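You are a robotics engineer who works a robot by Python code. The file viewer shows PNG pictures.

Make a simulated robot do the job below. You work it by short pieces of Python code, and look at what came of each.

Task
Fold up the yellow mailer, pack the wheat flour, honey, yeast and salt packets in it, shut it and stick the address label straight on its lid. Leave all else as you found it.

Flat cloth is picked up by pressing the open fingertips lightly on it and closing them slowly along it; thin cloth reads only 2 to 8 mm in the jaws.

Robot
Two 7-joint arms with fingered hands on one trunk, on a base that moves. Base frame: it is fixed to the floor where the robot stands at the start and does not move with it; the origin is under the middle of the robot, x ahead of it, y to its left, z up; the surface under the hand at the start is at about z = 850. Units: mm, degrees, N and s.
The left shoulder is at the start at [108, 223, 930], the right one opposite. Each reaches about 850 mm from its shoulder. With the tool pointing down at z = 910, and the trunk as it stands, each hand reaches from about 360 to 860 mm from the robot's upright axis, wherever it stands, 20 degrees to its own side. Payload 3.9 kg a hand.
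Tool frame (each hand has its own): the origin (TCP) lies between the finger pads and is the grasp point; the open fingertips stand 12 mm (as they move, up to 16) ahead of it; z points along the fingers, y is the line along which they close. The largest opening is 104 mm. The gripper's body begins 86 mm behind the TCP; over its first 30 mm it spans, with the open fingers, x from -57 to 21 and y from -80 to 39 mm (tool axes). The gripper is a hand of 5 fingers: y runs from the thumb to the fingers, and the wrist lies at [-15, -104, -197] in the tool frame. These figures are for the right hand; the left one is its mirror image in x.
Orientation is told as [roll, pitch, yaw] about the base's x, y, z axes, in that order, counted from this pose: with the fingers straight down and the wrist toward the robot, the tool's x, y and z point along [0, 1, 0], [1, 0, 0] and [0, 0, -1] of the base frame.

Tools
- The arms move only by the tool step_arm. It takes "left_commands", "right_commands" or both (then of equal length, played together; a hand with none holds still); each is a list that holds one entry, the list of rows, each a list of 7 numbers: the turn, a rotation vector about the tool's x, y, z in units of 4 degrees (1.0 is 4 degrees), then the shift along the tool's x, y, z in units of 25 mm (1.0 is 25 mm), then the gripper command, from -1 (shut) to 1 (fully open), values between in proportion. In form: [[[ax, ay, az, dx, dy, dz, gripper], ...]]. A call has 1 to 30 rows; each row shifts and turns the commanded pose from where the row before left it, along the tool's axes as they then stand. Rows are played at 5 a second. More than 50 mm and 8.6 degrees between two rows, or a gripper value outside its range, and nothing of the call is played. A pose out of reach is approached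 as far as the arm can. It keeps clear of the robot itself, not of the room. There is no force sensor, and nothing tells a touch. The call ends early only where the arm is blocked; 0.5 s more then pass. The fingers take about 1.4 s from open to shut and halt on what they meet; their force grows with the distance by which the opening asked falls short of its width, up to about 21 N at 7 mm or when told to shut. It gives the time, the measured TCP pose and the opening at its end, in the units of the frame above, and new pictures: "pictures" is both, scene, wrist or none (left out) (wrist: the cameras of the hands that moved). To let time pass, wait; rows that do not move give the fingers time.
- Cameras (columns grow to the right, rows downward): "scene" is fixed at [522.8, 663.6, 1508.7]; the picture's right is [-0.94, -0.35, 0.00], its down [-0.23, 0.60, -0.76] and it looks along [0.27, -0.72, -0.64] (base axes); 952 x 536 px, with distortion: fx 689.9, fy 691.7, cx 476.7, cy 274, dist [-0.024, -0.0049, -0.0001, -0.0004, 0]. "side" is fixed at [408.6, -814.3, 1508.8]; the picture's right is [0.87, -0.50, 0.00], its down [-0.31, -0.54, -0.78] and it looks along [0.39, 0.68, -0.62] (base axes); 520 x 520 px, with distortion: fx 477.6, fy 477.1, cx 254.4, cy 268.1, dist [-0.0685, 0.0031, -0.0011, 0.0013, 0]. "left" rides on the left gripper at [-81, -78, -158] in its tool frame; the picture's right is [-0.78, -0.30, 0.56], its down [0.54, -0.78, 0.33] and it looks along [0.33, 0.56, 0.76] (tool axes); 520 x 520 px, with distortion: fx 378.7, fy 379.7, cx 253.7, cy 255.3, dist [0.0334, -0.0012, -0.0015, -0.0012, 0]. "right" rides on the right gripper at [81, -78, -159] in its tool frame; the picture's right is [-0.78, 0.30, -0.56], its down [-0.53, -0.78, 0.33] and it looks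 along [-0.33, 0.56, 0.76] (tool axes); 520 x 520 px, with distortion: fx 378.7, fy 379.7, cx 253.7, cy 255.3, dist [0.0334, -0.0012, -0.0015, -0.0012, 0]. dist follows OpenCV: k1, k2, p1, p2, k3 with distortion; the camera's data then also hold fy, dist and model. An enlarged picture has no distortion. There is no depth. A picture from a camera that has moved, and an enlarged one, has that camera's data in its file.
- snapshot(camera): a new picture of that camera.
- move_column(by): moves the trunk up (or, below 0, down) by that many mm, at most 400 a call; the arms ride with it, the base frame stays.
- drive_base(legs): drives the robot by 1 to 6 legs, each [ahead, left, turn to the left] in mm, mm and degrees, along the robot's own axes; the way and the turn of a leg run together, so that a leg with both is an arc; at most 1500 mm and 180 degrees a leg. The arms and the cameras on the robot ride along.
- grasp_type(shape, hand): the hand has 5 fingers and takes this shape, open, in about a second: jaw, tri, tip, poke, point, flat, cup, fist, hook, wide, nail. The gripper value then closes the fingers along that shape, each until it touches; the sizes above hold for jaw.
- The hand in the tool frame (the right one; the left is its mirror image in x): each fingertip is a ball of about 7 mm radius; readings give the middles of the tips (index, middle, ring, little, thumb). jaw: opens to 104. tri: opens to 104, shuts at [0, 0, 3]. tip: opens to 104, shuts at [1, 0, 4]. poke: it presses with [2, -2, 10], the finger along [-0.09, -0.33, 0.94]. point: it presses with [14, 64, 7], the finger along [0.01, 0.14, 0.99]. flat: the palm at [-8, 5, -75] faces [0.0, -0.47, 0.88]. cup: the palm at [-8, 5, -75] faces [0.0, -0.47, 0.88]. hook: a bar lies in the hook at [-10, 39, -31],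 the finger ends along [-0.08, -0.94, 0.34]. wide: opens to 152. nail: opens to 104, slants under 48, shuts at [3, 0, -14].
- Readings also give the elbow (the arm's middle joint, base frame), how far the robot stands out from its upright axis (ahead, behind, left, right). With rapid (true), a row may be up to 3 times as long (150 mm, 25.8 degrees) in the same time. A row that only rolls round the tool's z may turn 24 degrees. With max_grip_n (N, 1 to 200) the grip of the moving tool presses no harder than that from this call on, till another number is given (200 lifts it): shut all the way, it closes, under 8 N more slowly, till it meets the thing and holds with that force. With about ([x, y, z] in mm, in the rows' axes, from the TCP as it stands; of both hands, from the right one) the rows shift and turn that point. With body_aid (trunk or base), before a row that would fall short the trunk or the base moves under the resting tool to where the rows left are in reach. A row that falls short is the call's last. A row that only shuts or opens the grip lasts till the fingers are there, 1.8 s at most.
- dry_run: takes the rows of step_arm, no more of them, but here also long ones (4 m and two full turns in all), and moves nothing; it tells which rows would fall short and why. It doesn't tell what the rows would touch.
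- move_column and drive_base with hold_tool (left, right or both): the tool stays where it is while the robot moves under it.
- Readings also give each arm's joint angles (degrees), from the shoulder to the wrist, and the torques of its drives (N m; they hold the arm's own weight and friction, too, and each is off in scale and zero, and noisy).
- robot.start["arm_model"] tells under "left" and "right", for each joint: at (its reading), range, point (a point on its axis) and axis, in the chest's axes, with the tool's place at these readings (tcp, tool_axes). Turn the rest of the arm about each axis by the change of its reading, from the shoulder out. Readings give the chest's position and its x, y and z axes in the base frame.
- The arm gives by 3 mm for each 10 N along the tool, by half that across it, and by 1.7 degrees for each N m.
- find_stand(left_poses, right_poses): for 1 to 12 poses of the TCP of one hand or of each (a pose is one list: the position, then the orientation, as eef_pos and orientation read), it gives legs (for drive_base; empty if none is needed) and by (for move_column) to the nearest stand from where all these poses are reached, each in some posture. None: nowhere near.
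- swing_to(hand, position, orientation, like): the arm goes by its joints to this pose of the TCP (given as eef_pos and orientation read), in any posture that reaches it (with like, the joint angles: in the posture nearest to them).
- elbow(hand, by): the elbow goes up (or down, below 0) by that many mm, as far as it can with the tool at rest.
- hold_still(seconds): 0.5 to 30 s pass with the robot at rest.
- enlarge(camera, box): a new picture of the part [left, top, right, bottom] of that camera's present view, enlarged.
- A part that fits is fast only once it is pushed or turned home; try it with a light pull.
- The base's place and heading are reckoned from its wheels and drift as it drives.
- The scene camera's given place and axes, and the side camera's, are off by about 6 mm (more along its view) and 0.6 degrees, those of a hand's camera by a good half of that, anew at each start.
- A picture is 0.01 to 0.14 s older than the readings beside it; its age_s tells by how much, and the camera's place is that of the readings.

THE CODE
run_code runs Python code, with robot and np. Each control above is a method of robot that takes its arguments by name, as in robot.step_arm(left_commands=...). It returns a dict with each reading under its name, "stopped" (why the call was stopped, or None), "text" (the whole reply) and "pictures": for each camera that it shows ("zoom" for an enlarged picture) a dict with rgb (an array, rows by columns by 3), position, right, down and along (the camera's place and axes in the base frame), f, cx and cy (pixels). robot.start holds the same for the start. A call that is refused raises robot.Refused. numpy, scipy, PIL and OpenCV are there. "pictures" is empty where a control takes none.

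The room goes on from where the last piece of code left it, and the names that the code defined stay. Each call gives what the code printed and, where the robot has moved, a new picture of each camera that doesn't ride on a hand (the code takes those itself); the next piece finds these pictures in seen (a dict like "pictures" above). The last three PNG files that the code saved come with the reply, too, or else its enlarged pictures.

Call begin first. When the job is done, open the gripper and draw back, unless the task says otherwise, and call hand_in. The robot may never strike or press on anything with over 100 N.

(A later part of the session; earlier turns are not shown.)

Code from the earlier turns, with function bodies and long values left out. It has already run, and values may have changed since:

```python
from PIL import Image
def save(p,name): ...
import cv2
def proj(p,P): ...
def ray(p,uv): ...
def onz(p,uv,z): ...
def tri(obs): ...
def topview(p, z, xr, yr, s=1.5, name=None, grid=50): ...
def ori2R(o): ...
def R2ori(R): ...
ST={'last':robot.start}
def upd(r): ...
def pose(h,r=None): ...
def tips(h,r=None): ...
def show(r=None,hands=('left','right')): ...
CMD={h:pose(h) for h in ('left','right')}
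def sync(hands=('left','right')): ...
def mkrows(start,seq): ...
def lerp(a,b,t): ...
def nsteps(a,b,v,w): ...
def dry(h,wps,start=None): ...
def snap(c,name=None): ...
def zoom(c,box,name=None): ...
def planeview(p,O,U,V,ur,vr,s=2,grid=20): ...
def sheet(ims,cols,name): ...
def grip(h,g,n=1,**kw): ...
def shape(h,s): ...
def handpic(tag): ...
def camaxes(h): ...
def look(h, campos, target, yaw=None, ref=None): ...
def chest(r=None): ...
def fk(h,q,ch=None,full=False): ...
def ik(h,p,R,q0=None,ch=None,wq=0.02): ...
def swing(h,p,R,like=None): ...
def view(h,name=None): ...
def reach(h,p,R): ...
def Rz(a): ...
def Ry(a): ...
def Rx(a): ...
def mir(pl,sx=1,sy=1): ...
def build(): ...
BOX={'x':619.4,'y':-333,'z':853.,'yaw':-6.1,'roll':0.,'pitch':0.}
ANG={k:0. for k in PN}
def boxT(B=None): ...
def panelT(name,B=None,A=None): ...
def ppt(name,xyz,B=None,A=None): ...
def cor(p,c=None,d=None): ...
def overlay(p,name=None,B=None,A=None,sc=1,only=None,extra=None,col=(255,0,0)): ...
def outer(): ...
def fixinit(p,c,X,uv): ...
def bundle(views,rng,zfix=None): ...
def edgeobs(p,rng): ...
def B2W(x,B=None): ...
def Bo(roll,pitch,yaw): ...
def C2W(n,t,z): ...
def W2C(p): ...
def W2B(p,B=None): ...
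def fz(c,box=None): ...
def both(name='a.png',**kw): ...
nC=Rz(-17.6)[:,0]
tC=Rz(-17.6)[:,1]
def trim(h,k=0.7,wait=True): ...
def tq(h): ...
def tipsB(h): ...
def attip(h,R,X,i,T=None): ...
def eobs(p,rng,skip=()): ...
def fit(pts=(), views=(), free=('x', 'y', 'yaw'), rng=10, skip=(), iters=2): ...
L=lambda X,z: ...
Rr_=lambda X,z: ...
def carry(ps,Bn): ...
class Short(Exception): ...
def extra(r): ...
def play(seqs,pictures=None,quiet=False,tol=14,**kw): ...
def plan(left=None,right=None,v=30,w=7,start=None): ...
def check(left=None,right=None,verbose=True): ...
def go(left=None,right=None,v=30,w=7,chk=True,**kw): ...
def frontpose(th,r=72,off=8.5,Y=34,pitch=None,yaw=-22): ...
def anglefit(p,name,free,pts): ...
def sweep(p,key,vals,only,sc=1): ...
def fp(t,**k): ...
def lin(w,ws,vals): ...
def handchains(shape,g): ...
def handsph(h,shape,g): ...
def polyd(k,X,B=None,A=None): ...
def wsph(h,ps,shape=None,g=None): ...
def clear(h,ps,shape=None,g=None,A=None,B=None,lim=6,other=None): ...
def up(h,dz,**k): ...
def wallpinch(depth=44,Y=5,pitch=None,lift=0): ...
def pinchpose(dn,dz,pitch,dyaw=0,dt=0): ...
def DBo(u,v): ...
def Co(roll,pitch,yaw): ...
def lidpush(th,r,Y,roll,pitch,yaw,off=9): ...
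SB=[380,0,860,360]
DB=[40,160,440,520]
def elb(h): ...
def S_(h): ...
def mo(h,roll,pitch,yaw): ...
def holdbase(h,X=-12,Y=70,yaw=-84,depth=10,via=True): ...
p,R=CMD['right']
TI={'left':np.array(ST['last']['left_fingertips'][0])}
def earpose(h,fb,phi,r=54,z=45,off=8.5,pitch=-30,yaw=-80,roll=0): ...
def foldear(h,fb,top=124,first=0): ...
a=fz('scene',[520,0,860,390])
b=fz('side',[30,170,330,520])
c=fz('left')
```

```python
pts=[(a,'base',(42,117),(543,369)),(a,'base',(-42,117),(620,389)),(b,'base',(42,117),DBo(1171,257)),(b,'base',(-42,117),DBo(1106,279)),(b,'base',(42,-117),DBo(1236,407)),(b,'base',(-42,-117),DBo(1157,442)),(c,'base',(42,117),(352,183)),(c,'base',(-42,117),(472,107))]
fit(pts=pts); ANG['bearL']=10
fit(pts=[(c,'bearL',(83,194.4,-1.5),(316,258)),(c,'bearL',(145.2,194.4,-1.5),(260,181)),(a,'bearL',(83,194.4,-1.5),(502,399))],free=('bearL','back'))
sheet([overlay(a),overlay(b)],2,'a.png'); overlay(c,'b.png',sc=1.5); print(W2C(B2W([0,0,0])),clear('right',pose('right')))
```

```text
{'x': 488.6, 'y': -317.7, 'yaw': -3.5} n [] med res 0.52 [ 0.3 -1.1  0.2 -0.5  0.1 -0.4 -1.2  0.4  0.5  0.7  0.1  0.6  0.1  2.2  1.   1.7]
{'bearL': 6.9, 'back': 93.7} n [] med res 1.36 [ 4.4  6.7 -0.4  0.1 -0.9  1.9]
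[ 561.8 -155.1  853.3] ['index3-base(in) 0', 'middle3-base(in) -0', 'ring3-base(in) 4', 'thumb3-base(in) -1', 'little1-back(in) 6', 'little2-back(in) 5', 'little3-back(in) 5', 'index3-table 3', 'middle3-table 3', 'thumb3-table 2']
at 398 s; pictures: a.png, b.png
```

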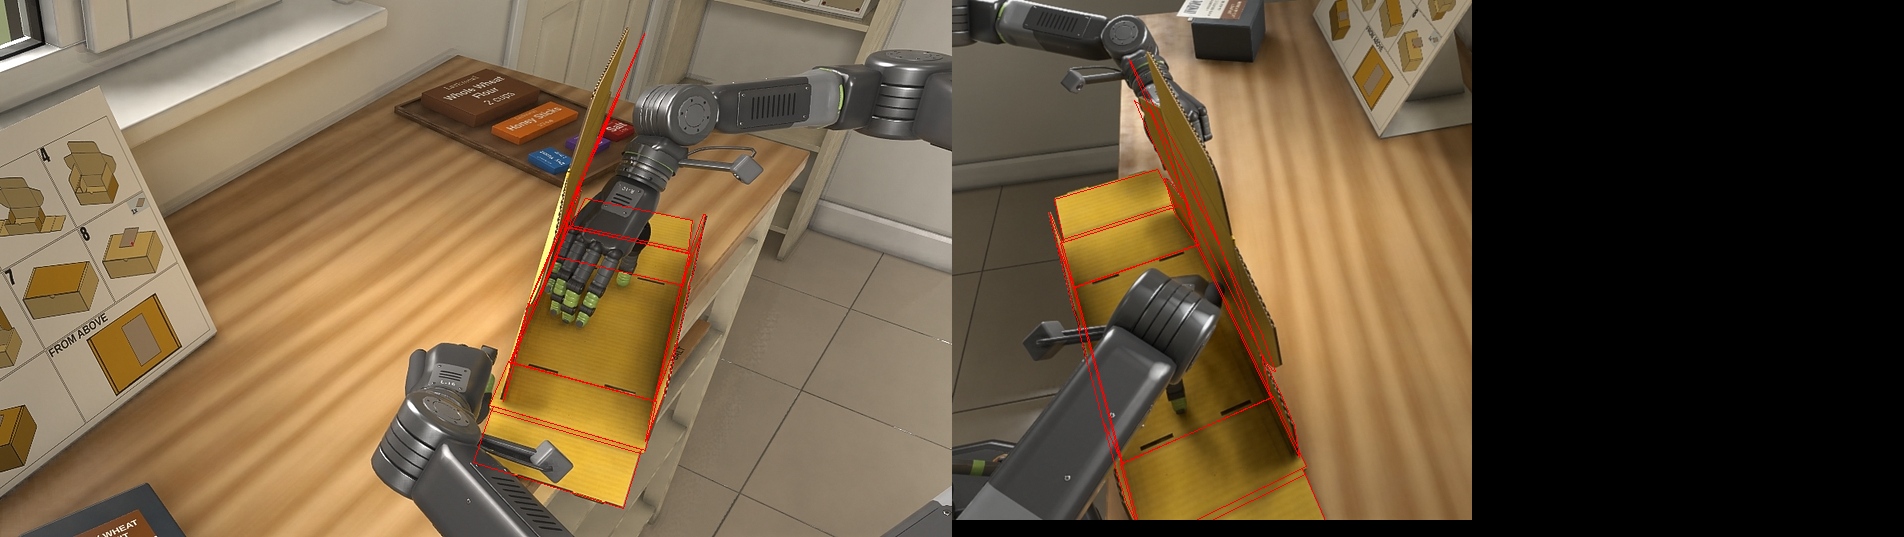

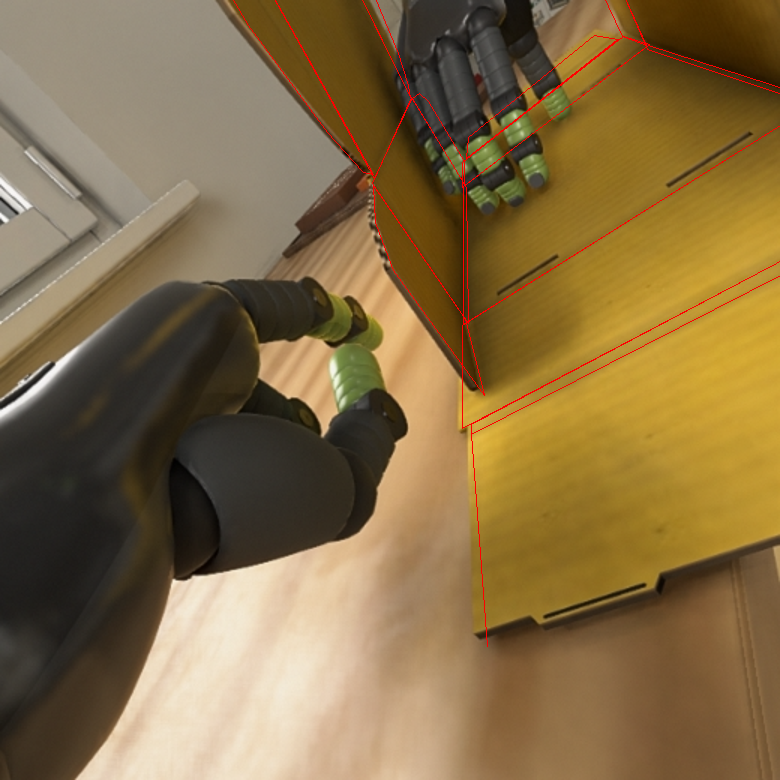

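```python
go(left=(CMD['left'][0]+tC*90+[0,0,90],None))
p,R=CMD['right']
go(right=[(p+[0,0,25],R),(p+[0,0,35]-nC*22,R)],v=12)
ANG.update(back=93,lid=3,bearL=7,front=88)
pw,Rw=wallpinch(pitch=-2)
go(right=[(p+[0,0,125]-nC*45,R),(pw+[0,0,95],Rw,0),(pw+[0,0,55],Rw,0)]); trim('right')
c=fz('right'); overlay(c,'b.png',sc=1.4); a,b=both()
```

```text
left atB [120.1 329.  103. ] err [-0.8 -0.3 -1.4] 0.3 deg w 0.1
right atB [-16.7 -32.8  35.5] err [0.5 0.3 0.2] 0.2 deg w 101.2
right atB [-79.9   5.2  91.9] err [0.9 0.2 0.4] 0.3 deg w 51.5
at 408 s; pictures: scene, side, b.png, a.png
```

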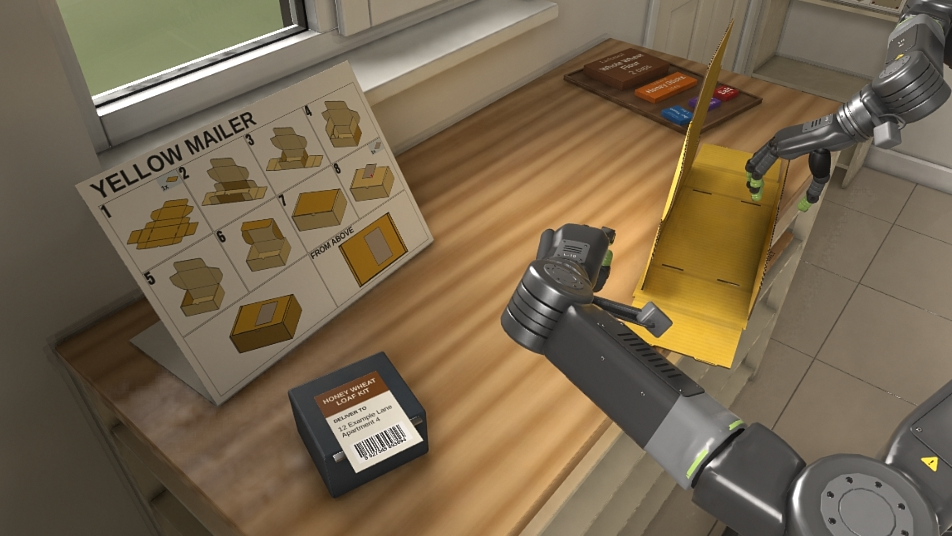

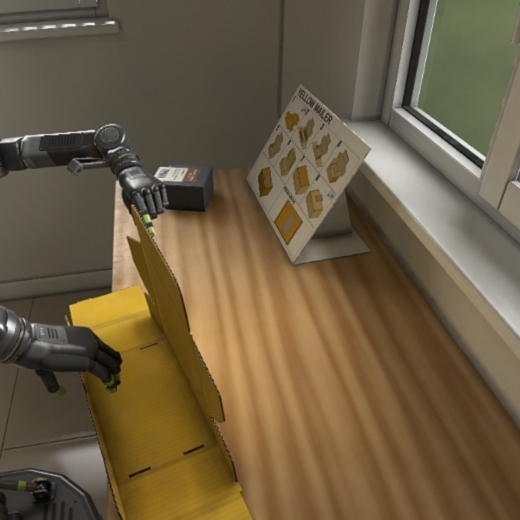

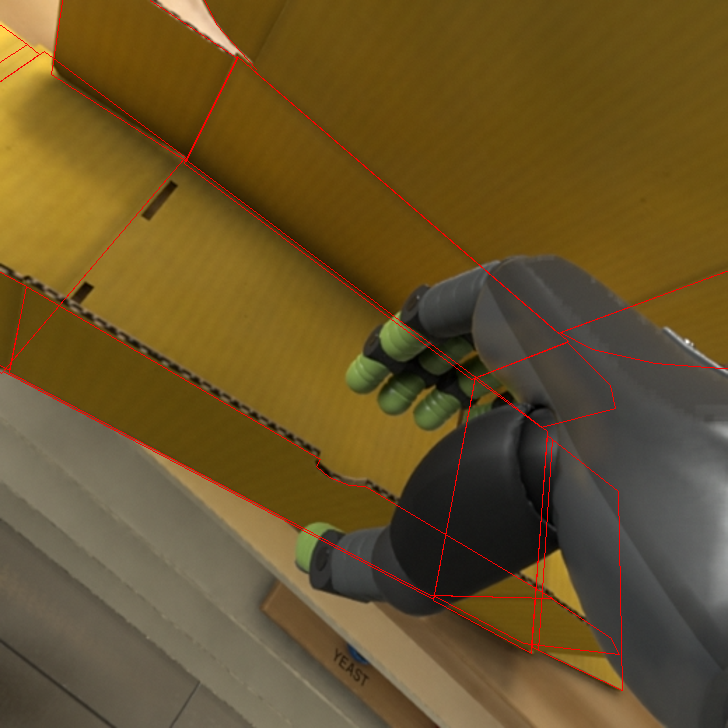

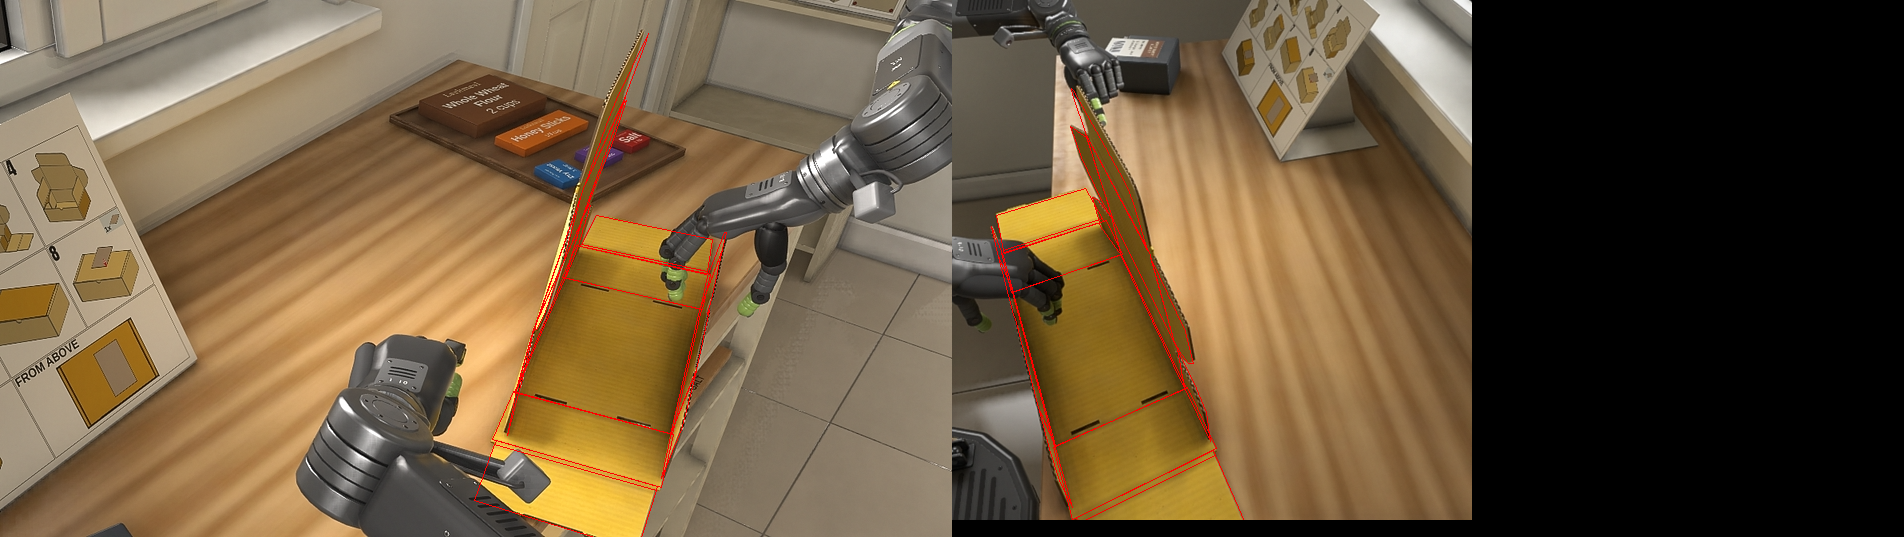

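```python
ANG['lid']=1
go(right=(pw,Rw),v=15); r=grip('right',-1)
def slideto(h,n,t,yaw,dz=1.5,extra_yaw=0):
    Bn=dict(BOX); c=C2W(n,t,BOX['z']); Bn.update(x=c[0],y=c[1],yaw=yaw); p,R=carry(CMD[h],Bn)
    go(**{h:(p+[0,0,dz],Rz(extra_yaw)@R)},v=8,w=2); BOX.update(Bn)
slideto('right',603,-110,-17.6,extra_yaw=5)
SIDES=('front','fearL','fearR','bearL','bearR','dustL','dustR','tuck')
a,b=both()
```

```text
right atB [-80.2   6.4  36.2] err [ 0.7  1.4 -0.3] 0.3 deg w 51.5
right atB [-25.3  58.7  39.2] err [0.9 0.4 1.2] 0.2 deg w 0.1
at 414 s; pictures: scene, side, a.png
```

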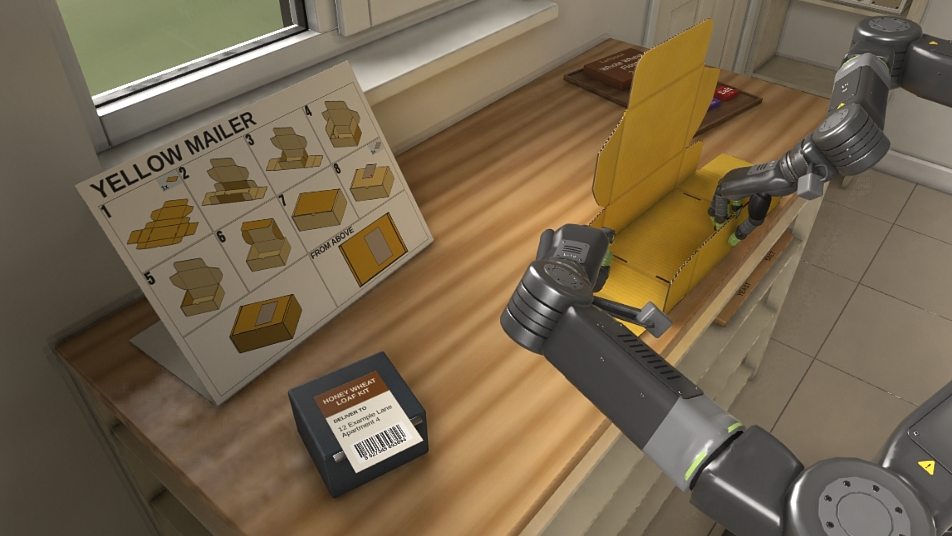

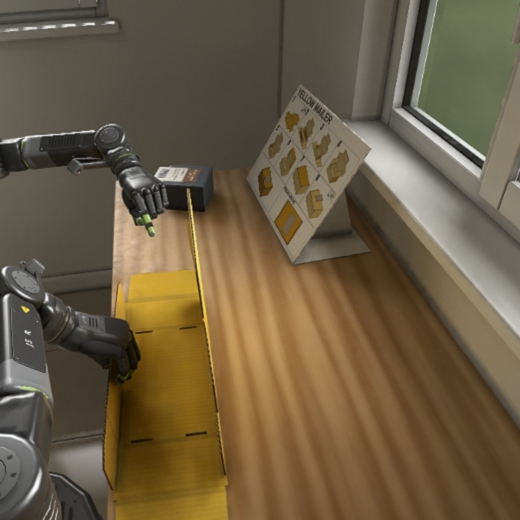

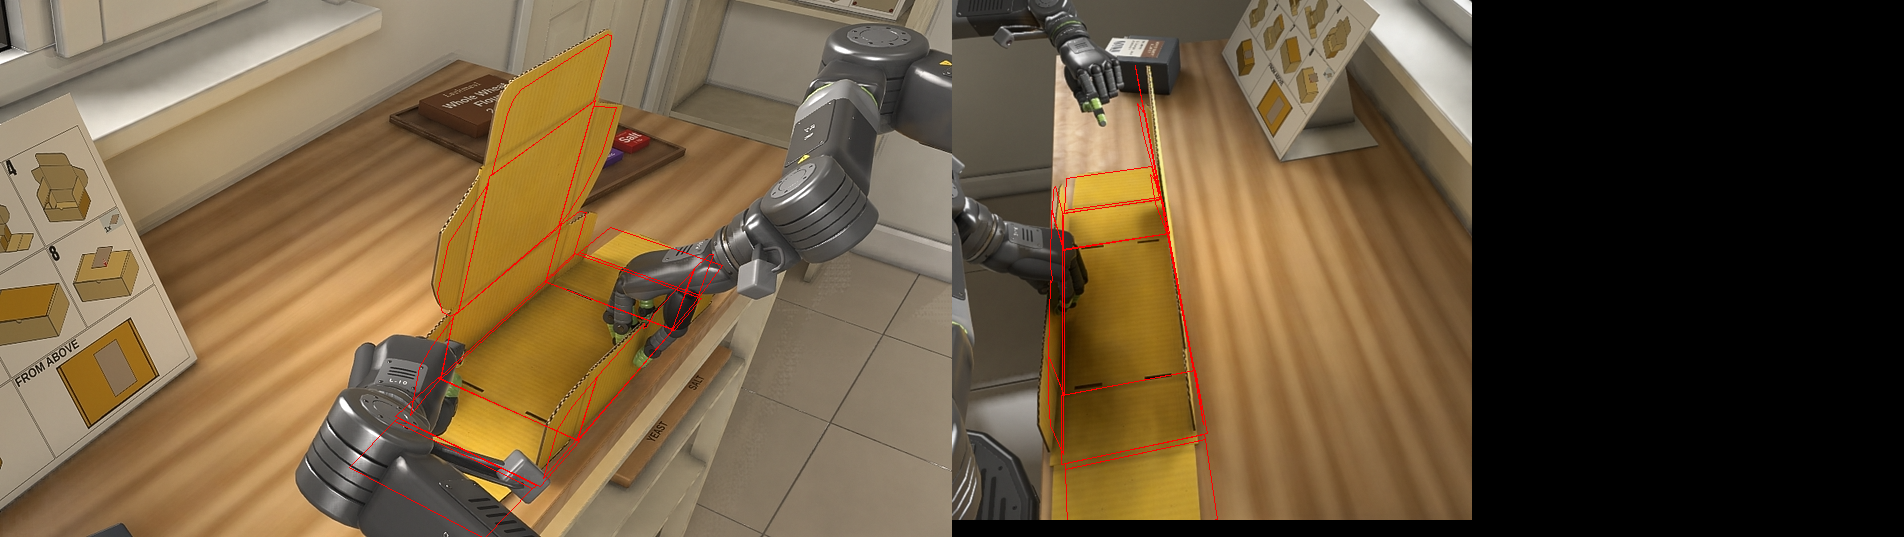

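```python
from scipy import ndimage as ndi
SLOTS=[(42,117),(-42,117),(42,-117),(-42,-117)]
def slotobs(p,rad=26):
    out=[]; R,t=boxT(); s=3
    for sx,sy in SLOTS:
        O=B2W([sx,sy,0]); uv=proj(p,O)[0]; H,W=p['rgb'].shape[:2]
        if not(10<uv[0]<W-10 and 10<uv[1]<H-10): continue
        I=np.asarray(planeview(p,O,R[:,0],R[:,1],(-rad-16,rad+16),(-rad,rad),s,grid=0)).astype(float)
        g=I[...,1]-I[...,2]; bg=ndi.median_filter(g[::3,::3],size=13); bg=cv2.resize(bg,g.shape[::-1])
        m=(g<0.62*bg)&(bg>35); lab,n=ndi.label(m); best=None
        for k in range(1,n+1):
            yy,xx=np.nonzero(lab==k)
            if xx.min()==0 or yy.min()==0 or xx.max()==g.shape[1]-1 or yy.max()==g.shape[0]-1: continue
            L=(xx.max()-xx.min())/s; A=len(xx)/s/s
            if 27<L<37 and 50<A<230:
                c=np.array([(xx.max()+xx.min()+1)/2/s-rad-16,(yy.mean()+.5)/s-rad])
                if best is None or np.linalg.norm(c)<np.linalg.norm(best): best=c
        if best is not None: out.append((p,'base',(sx,sy),proj(p,O+R[:,0]*best[0]+R[:,1]*best[1])[0]))
    return out
def locate(cams=('scene','side'),rad=26):
    V_=[fz(c,{'scene':SB,'side':DB}.get(c)) for c in cams]; o=[slotobs(p,rad) for p in V_]; print('slots',[[x[2] for x in k] for k in o])
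    pts=sum(o,[])
    if len(set(x[2][1] for x in pts))==2 or len(pts)>=2: fit(pts=pts)
    print('box C',W2C(B2W([0,0,0])),BOX['yaw']); return V_
grip('right',0); up('right',90,v=20)
a,b,c=locate(('scene','side','right')); sheet([overlay(a),overlay(b)],2,'a.png')
def earpose(h,fb,phi,r=58,z=26,off=8.5,pitch=-19,yaw=-80,roll=0):
    s=S_(h); k=('fear' if fb<0 else 'bear')+('L' if s>0 else 'R'); A={**ANG,k:phi}
    X=ppt(k,(fb*(79.5+z),s*(120.3+r),-1.5-off),None,A)
    return attip(h,mo(h,roll,pitch,yaw),X,0,TI[h]),A
HP=(B2W([-6,-12,9]),mo('right',0,0,-84)); print(clear('right',HP,'jaw',1,lim=10))
for fb,yaws in ((1,(-86,-70)),(-1,(-62,-75))):
  for phi in (7,20,45,70,90,110,125):
    ps,A=earpose('left',fb,phi,yaw=np.interp(phi,[20,90],yaws))
    print(fb,phi,clear('left',ps,A=A,lim=8,other=wsph('right',HP,'jaw',1)),[c for c in clear('right',HP,'jaw',1,A=A,lim=10) if 'ear' in c])
```

```text
right atB [-82.1   4.1 127.4] err [-1.2 -0.9 -0.6] 0.2 deg w 51.5
slots [[(42, -117)], [(42, 117), (42, -117), (-42, -117)], [(42, 117)]]
{'x': 539.6, 'y': -288.8, 'yaw': -20.5} n [] med res 0.11 [ 0.   0.  -0.3 -0.2  0.1 -0.1 -0.1  0.1  0.2 -0.1]
box C [ 601.7 -112.1  853.3] -20.533073586822045
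['index3-base(in) -1', 'middle3-base(in) -2', 'ring3-base(in) 2', 'thumb3-base(in) 0', 'index3-table 2', 'middle3-table 1', 'ring3-table 5', 'thumb3-table 3']
1 7 ['index1-bearL(out) 6', 'index2-bearL(out) 2', 'index3-bearL(out) -1'] []
1 20 ['index2-bearL(out) 3', 'index3-bearL(out) -2'] []
1 45 ['index2-bearL(out) 4', 'index3-bearL(out) -3'] []
1 70 ['index2-bearL(out) 4', 'index3-bearL(out) -4'] []
1 90 ['index2-bearL(out) 4', 'index3-bearL(out) -5'] []
1 110 ['index2-bearL(out) 3', 'index3-bearL(out) -5'] []
1 125 ['index2-bearL(out) 3', 'index3-bearL(out) -5'] []
-1 7 ['index2-fearL(out) 0', 'index3-fearL(out) -3'] []
-1 20 ['index2-fearL(out) 1', 'index3-fearL(out) -4'] []
-1 45 ['index2-fearL(out) 3', 'index3-fearL(out) -5'] []
-1 70 ['index2-fearL(out) 4', 'index3-fearL(out) -5'] []
-1 90 ['index2-fearL(out) 4', 'index3-fearL(out) -5'] []
-1 110 ['index2-fearL(out) 4', 'index3-fearL(out) -4'] []
-1 125 ['index2-fearL(out) 3', 'index3-fearL(out) -4'] []
at 418 s; pictures: scene, side, a.png
```

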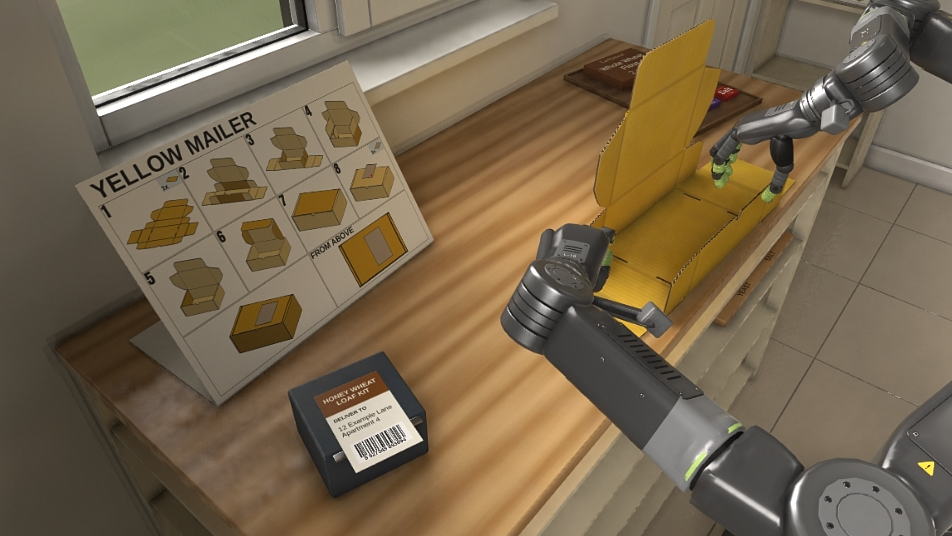

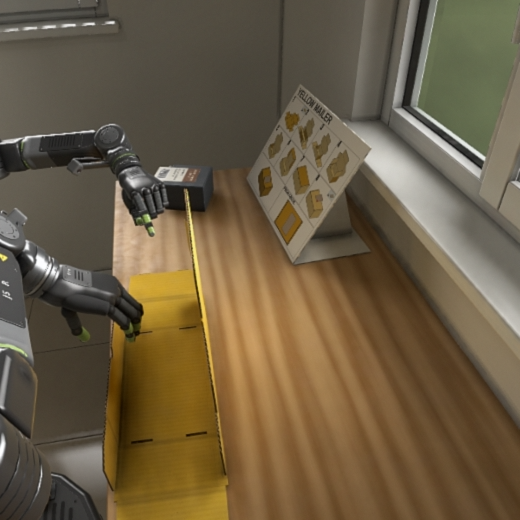

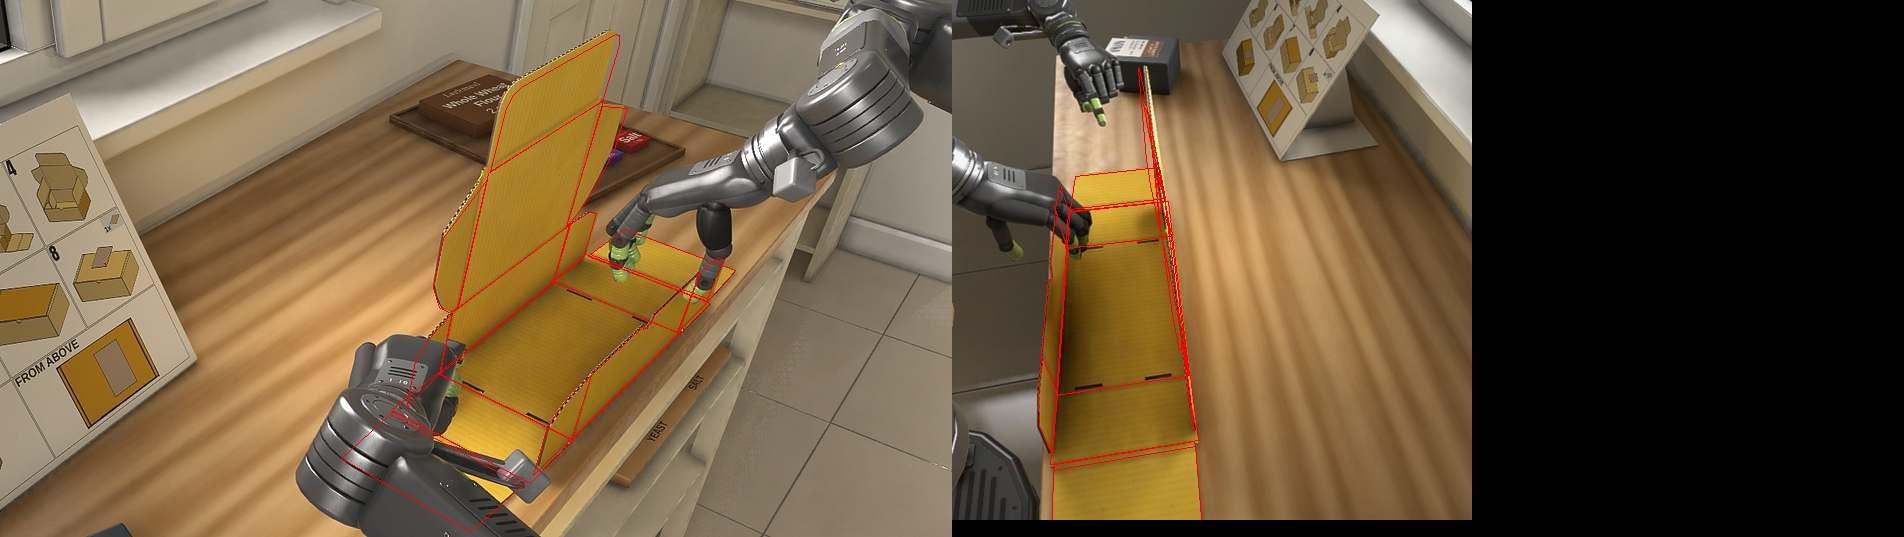

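```python
Rh=mo('right',0,0,-84)
go(right=[(B2W([-45,-12,135]),Rh,1),(B2W([-10,-12,115]),Rh,1)])
holdbase('right',X=-6,Y=12,depth=14,via=False)
def EP(h,fb,phi,**k):
    yaws=(-86,-70) if fb>0 else (-62,-75)
    return earpose(h,fb,phi,yaw=np.interp(phi,[20,90],yaws),**k)[0]
def earstart(h,fb,first):
    s0=EP(h,fb,first,r=100,off=17)
    go(**{h:[(s0[0]+[0,0,40]+boxT()[0]@[0,25*S_(h),0],s0[1]),s0]},v=25); trim(h)
    TI[h]=np.array(ST['last'][h+'_fingertips'][0]); go(**{h:EP(h,fb,first,off=15)},v=10)
earstart('left',1,7); t0=tq('left'); ims=[]
for phi in (15,28,40):
    go(left=EP('left',1,phi),v=5); ANG['bearL']=phi; print(phi,tq('left')-t0,ST['last']['left_fingertips'][0]); ims.append(overlay(fz('left')))
sheet(ims,3,'a.png')
```

```text
right atB [ -9.7 -14.5 114.9] err [ 0.3 -2.5 -0.1] 0.2 deg w 103.1
right atB [ -6.8 -12.5  32.3] err [-0.8 -0.5  0. ] 0.2 deg w 103.1
right atB [ -6.1 -10.5   8.9] err [-0.1  1.5 12.6] 1.9 deg w 101.5
hold [-9.5  0.2 -8.4 -1.5 -1.3 -1.6 -0.1]
left atB [ 91.3 279.    6.7] err [-0.4 -0.4 -2.1] 0.6 deg w 0.1
left atB [ 96.2 238.2   4.1] err [ 0.5 -0.6 -0.8] 0.2 deg w 0.1
left atB [ 81.3 237.1   5.5] err [ 0.2 -0.6  1.4] 0.3 deg w 96.0
15 [-0.2 -0.3  1.1 -0.1 -0.  -0.2 -0.1] [-13.8, 61.6, 0.1]
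left atB [ 67.1 235.4   3.7] err [0.8 0.5 0.3] 0.1 deg w 0.2
28 [-1.6 -0.5  1.4 -0.3 -0.  -0.5 -0.1] [-13.1, 62.4, -0.5]
left atB [ 53.  230.2   2.7] err [ 0.6  0.3 -0.1] 0.5 deg w 0.2
40 [-2.1 -0.3  2.3  0.4  0.2 -0.4 -0. ] [-13.7, 62.4, 0.2]
at 435 s; pictures: scene, side, a.png
```

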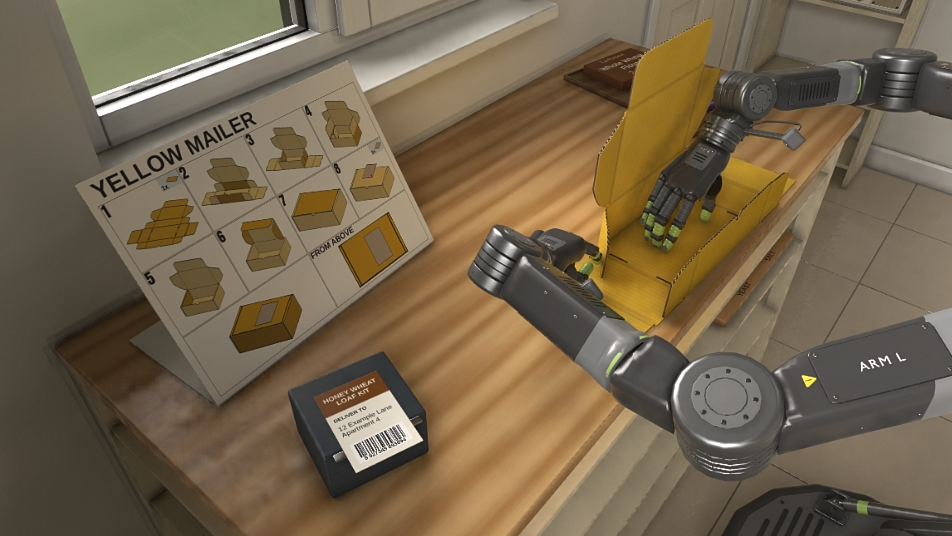

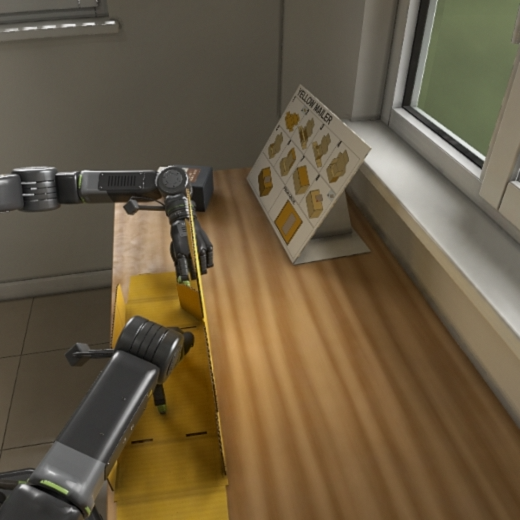

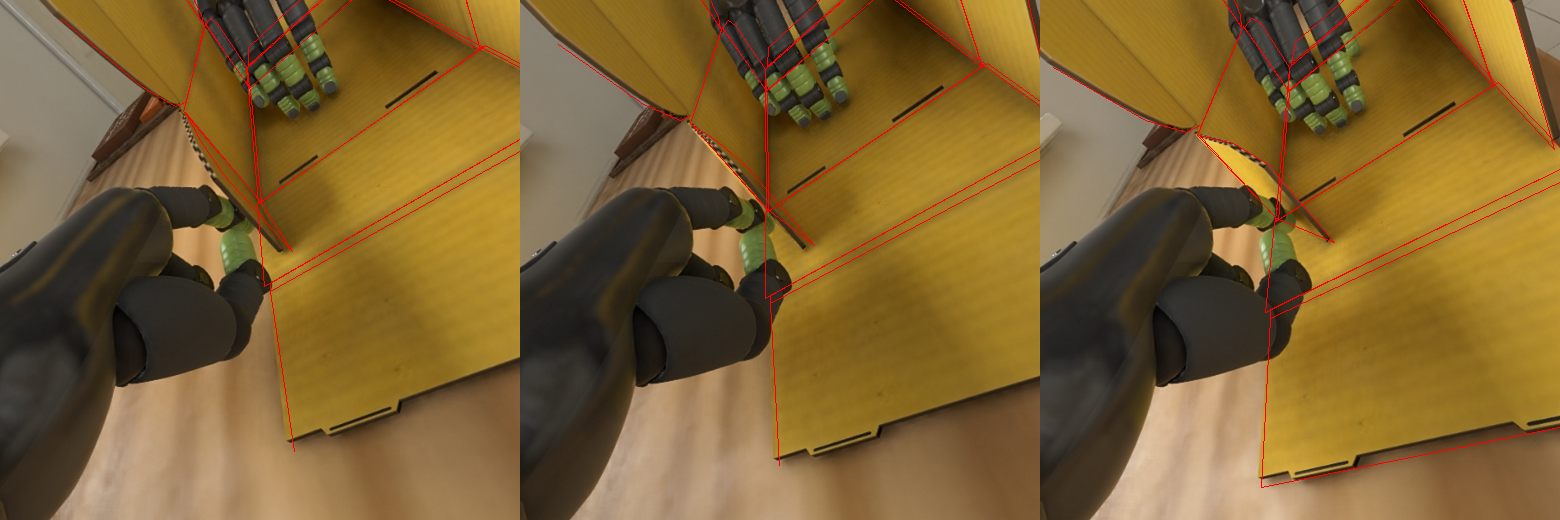

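```python
def earfinish(h,fb,first,top=124):
    k=('fear' if fb<0 else 'bear')+('L' if h=='left' else 'R'); ims=[]
    for seg in ([t for t in (15,28,40,55,70,85) if t>first],[98,110,top]):
        go(**{h:[EP(h,fb,t) for t in seg]},v=6,w=4); ANG[k]=seg[-1]; ims.append(overlay(fz(h))); print(tq(h)-t0,ST['last'][h+'_fingertips'][0])
    go(**{h:[EP(h,fb,105),EP(h,fb,88,off=12),EP(h,fb,85,off=45)]},v=12); ANG[k]=top-33
    ims.append(overlay(fz(h))); sheet(ims,3,'a.png')
earfinish('left',1,40)
```

```text
left atB [ 16.5 193.7   3.9] err [1.1 0.2 2.4] 0.2 deg w 0.2
[-4.   2.1  3.7  0.6 -0.3  0.7 -0. ] [-15.0, 62.3, 0.5]
left atB [ 18.9 155.1   1.8] err [0.5 0.7 0.1] 0.4 deg w 0.2
[-3.7  0.7  3.6 -0.4 -0.3  0.9 -0.1] [-14.3, 62.5, -0.6]
left atB [ 18.5 230.4   1.5] err [-0.2  0.6 -0.1] 0.2 deg w 96.0
at 446 s; pictures: scene, side, a.png
```

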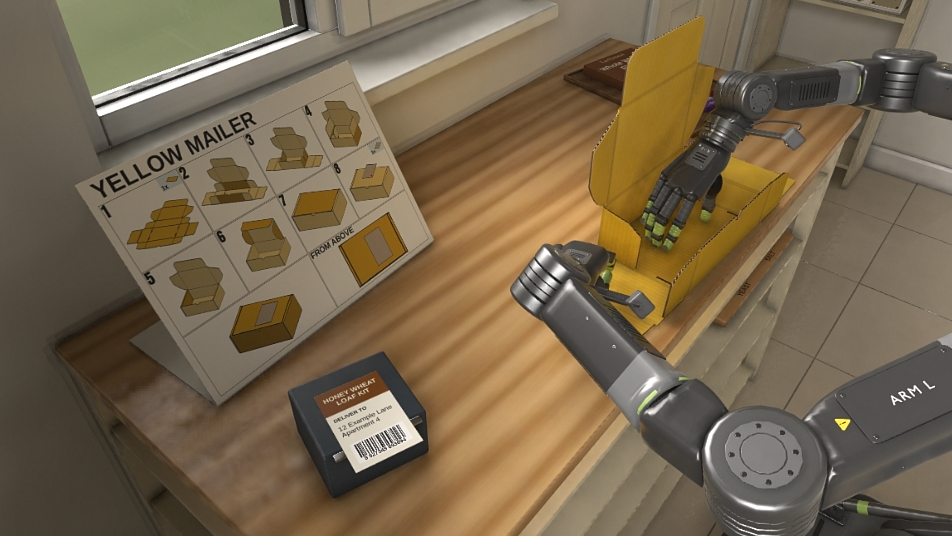

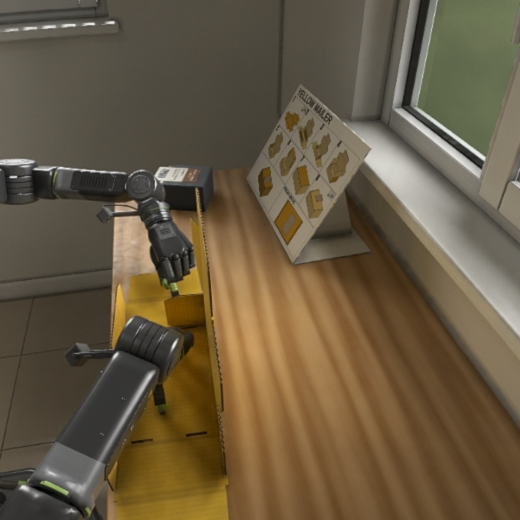

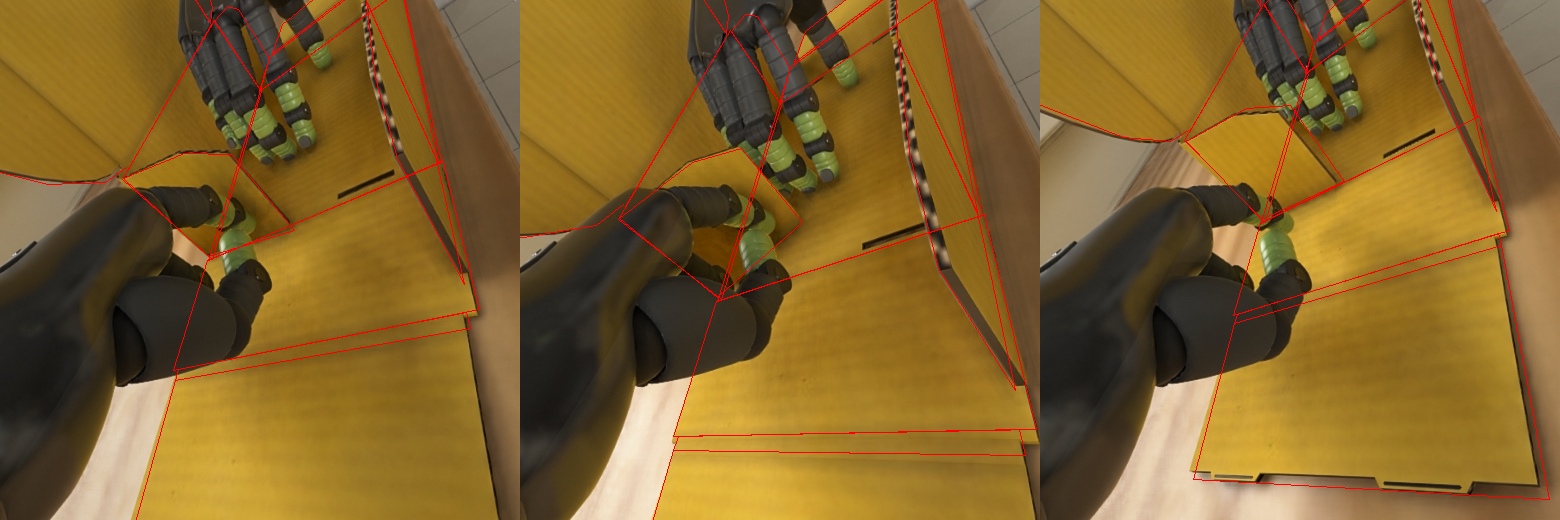

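```python
ANG.update(back=91.5,lid=0)
go(left=(CMD['left'][0]+boxT()[0]@[0,60,50],None))
earstart('left',-1,0); t0=tq('left')
earfinish('left',-1,0)
```

```text
left atB [ 17.6 290.6  52.7] err [-1.   0.8  1.1] 0.3 deg w 96.0
left atB [-113.2  276.8    4.4] err [-0.5 -1.5  0.5] 0.3 deg w 96.0
left atB [-110.9  239.3    4.1] err [0.2 1.4 1.6] 0.3 deg w 96.0
left atB [-25.2 196.4   5.8] err [1.1 1.  0.8] 0.3 deg w 0.2
[ 4.4 -2.7  1.4 -0.   0.2 -0.1  0.1] [-14.2, 61.5, -0.3]
left atB [-29.3 157.5   5.6] err [0.2 1.  0.7] 0.3 deg w 0.2
[ 4.7 -4.   0.8  0.7  0.2 -0.  -0. ] [-14.5, 64.1, -0.9]
left atB [-28.7 233.9   4.9] err [ 0.7  2.1 -0. ] 0.4 deg w 0.2
at 464 s; pictures: scene, side, a.png
```

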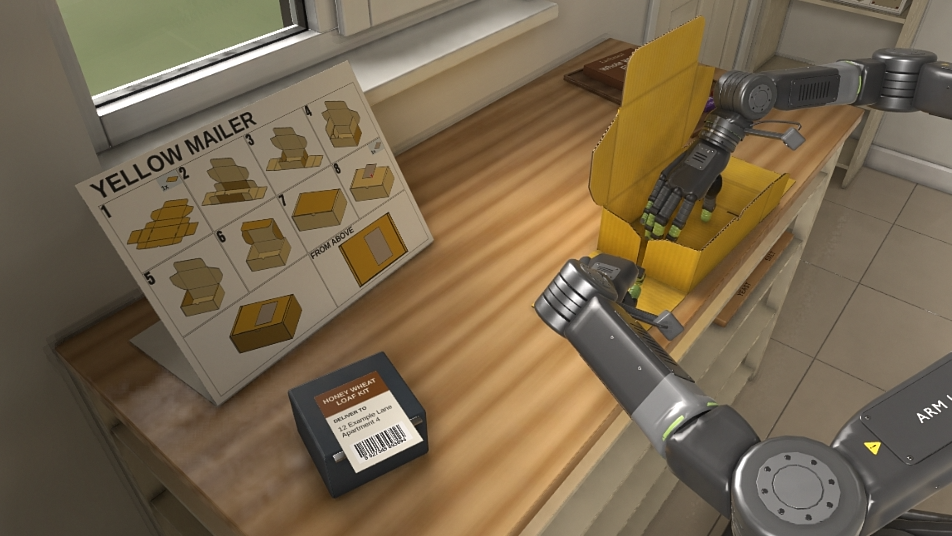

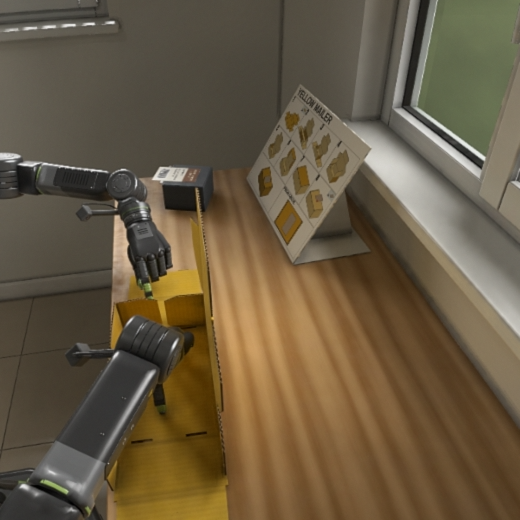

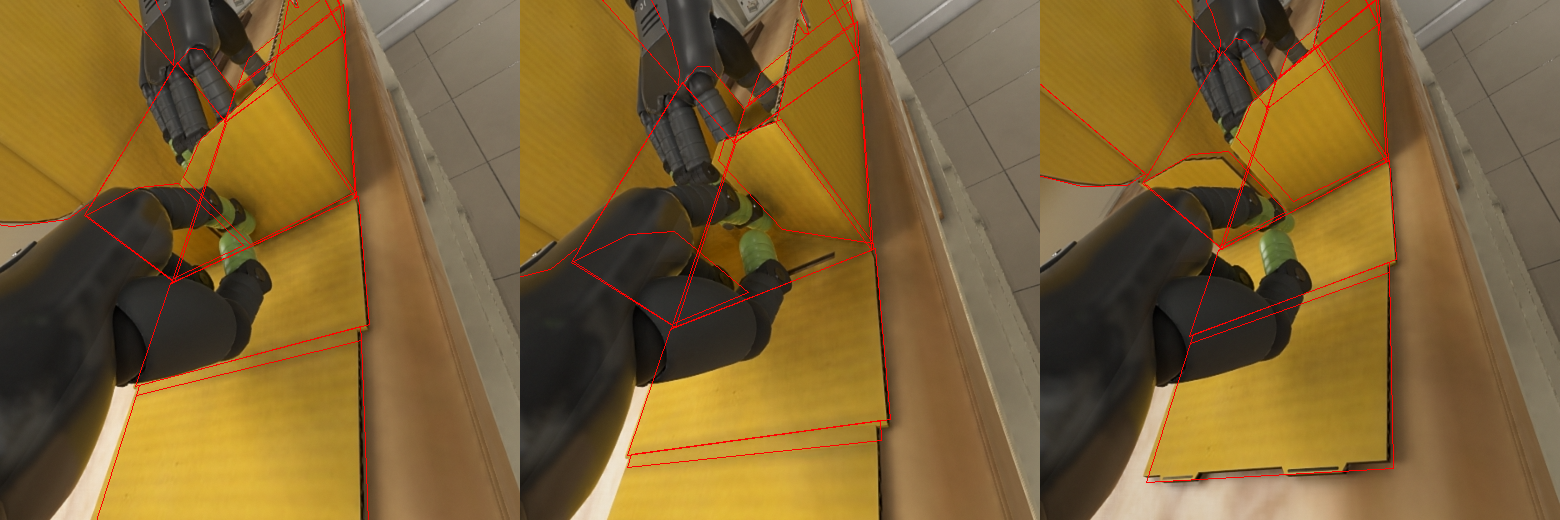

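```python
ANG.update(front=90,fearL=94,bearL=91)
go(left=(CMD['left'][0]+boxT()[0]@[0,40,130],None))
p,R=CMD['right']; go(right=[(p+[0,0,30],R),(B2W([-10,-200,50]),R),(B2W([-10,-310,90]),R)],v=20)
shape('left','jaw'); shape('right','point'); upd(robot.hold_still(seconds=0.7)); TI['right']=np.array(ST['last']['right_fingertips'][0])
a,b,c=locate(('scene','side','right'))
Rh=mo('left',0,0,-84); print([clear('left',(B2W([-6,12,z]),Rh),'jaw',1,lim=8) for z in (130,80,40,9)])
go(left=[(B2W([-12,230,140]),Rh,1),(B2W([-12,12,125]),Rh,1)])
holdbase('left',X=-6,Y=12,depth=14,via=False)
a,b,c=locate(('scene','side','right')); sheet([overlay(a),overlay(b)],2,'a.png'); overlay(c,'b.png',sc=1.4);
```

```text
left atB [-27.5 272.5 134.3] err [ 1.9  0.8 -0.6] 0.3 deg w 0.2
right atB [  -7.5 -308.9   90.3] err [2.5 1.1 0.3] 0.3 deg w 102.9
slots [[(42, -117)], [(42, -117), (-42, -117)], [(42, -117), (-42, -117)]]
{'x': 538.7, 'y': -287.2, 'yaw': -20.6} n [] med res 0.76 [ 0.5  0.8 -1.  -0.7 -1.4 -0.4  1.9  1.4  0.2  0.5]
box C [ 600.3 -110.8  853.3] -20.56637836689426
[[], [], [], ['index3-base(in) -1', 'middle3-base(in) -2', 'ring3-base(in) 2', 'thumb3-base(in) 0', 'index3-table 2', 'middle3-table 1', 'ring3-table 5', 'thumb3-table 3']]
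left atB [-10.5  13.5 126.5] err [1.5 1.5 1.5] 0.3 deg w 103.6
left atB [-3.4 13.7 32.4] err [2.6 1.7 0.1] 0.3 deg w 103.6
left atB [-5.8 10.5  8.9] err [ 0.2 -1.5 12.6] 1.9 deg w 102.9
hold [-8.7 -0.7 -9.8 -1.5 -1.3 -2.  -0.2]
slots [[], [(42, -117), (-42, -117)], [(-42, -117)]]
{'x': 541.1, 'y': -288.5, 'yaw': -21.4} n [] med res 0.32 [-0.2  0.  -0.5 -0.6  0.1  0.7]
box C [ 603.  -111.4  853.3] -21.37374112619561
at 483 s; pictures: scene, side, a.png, b.png
```

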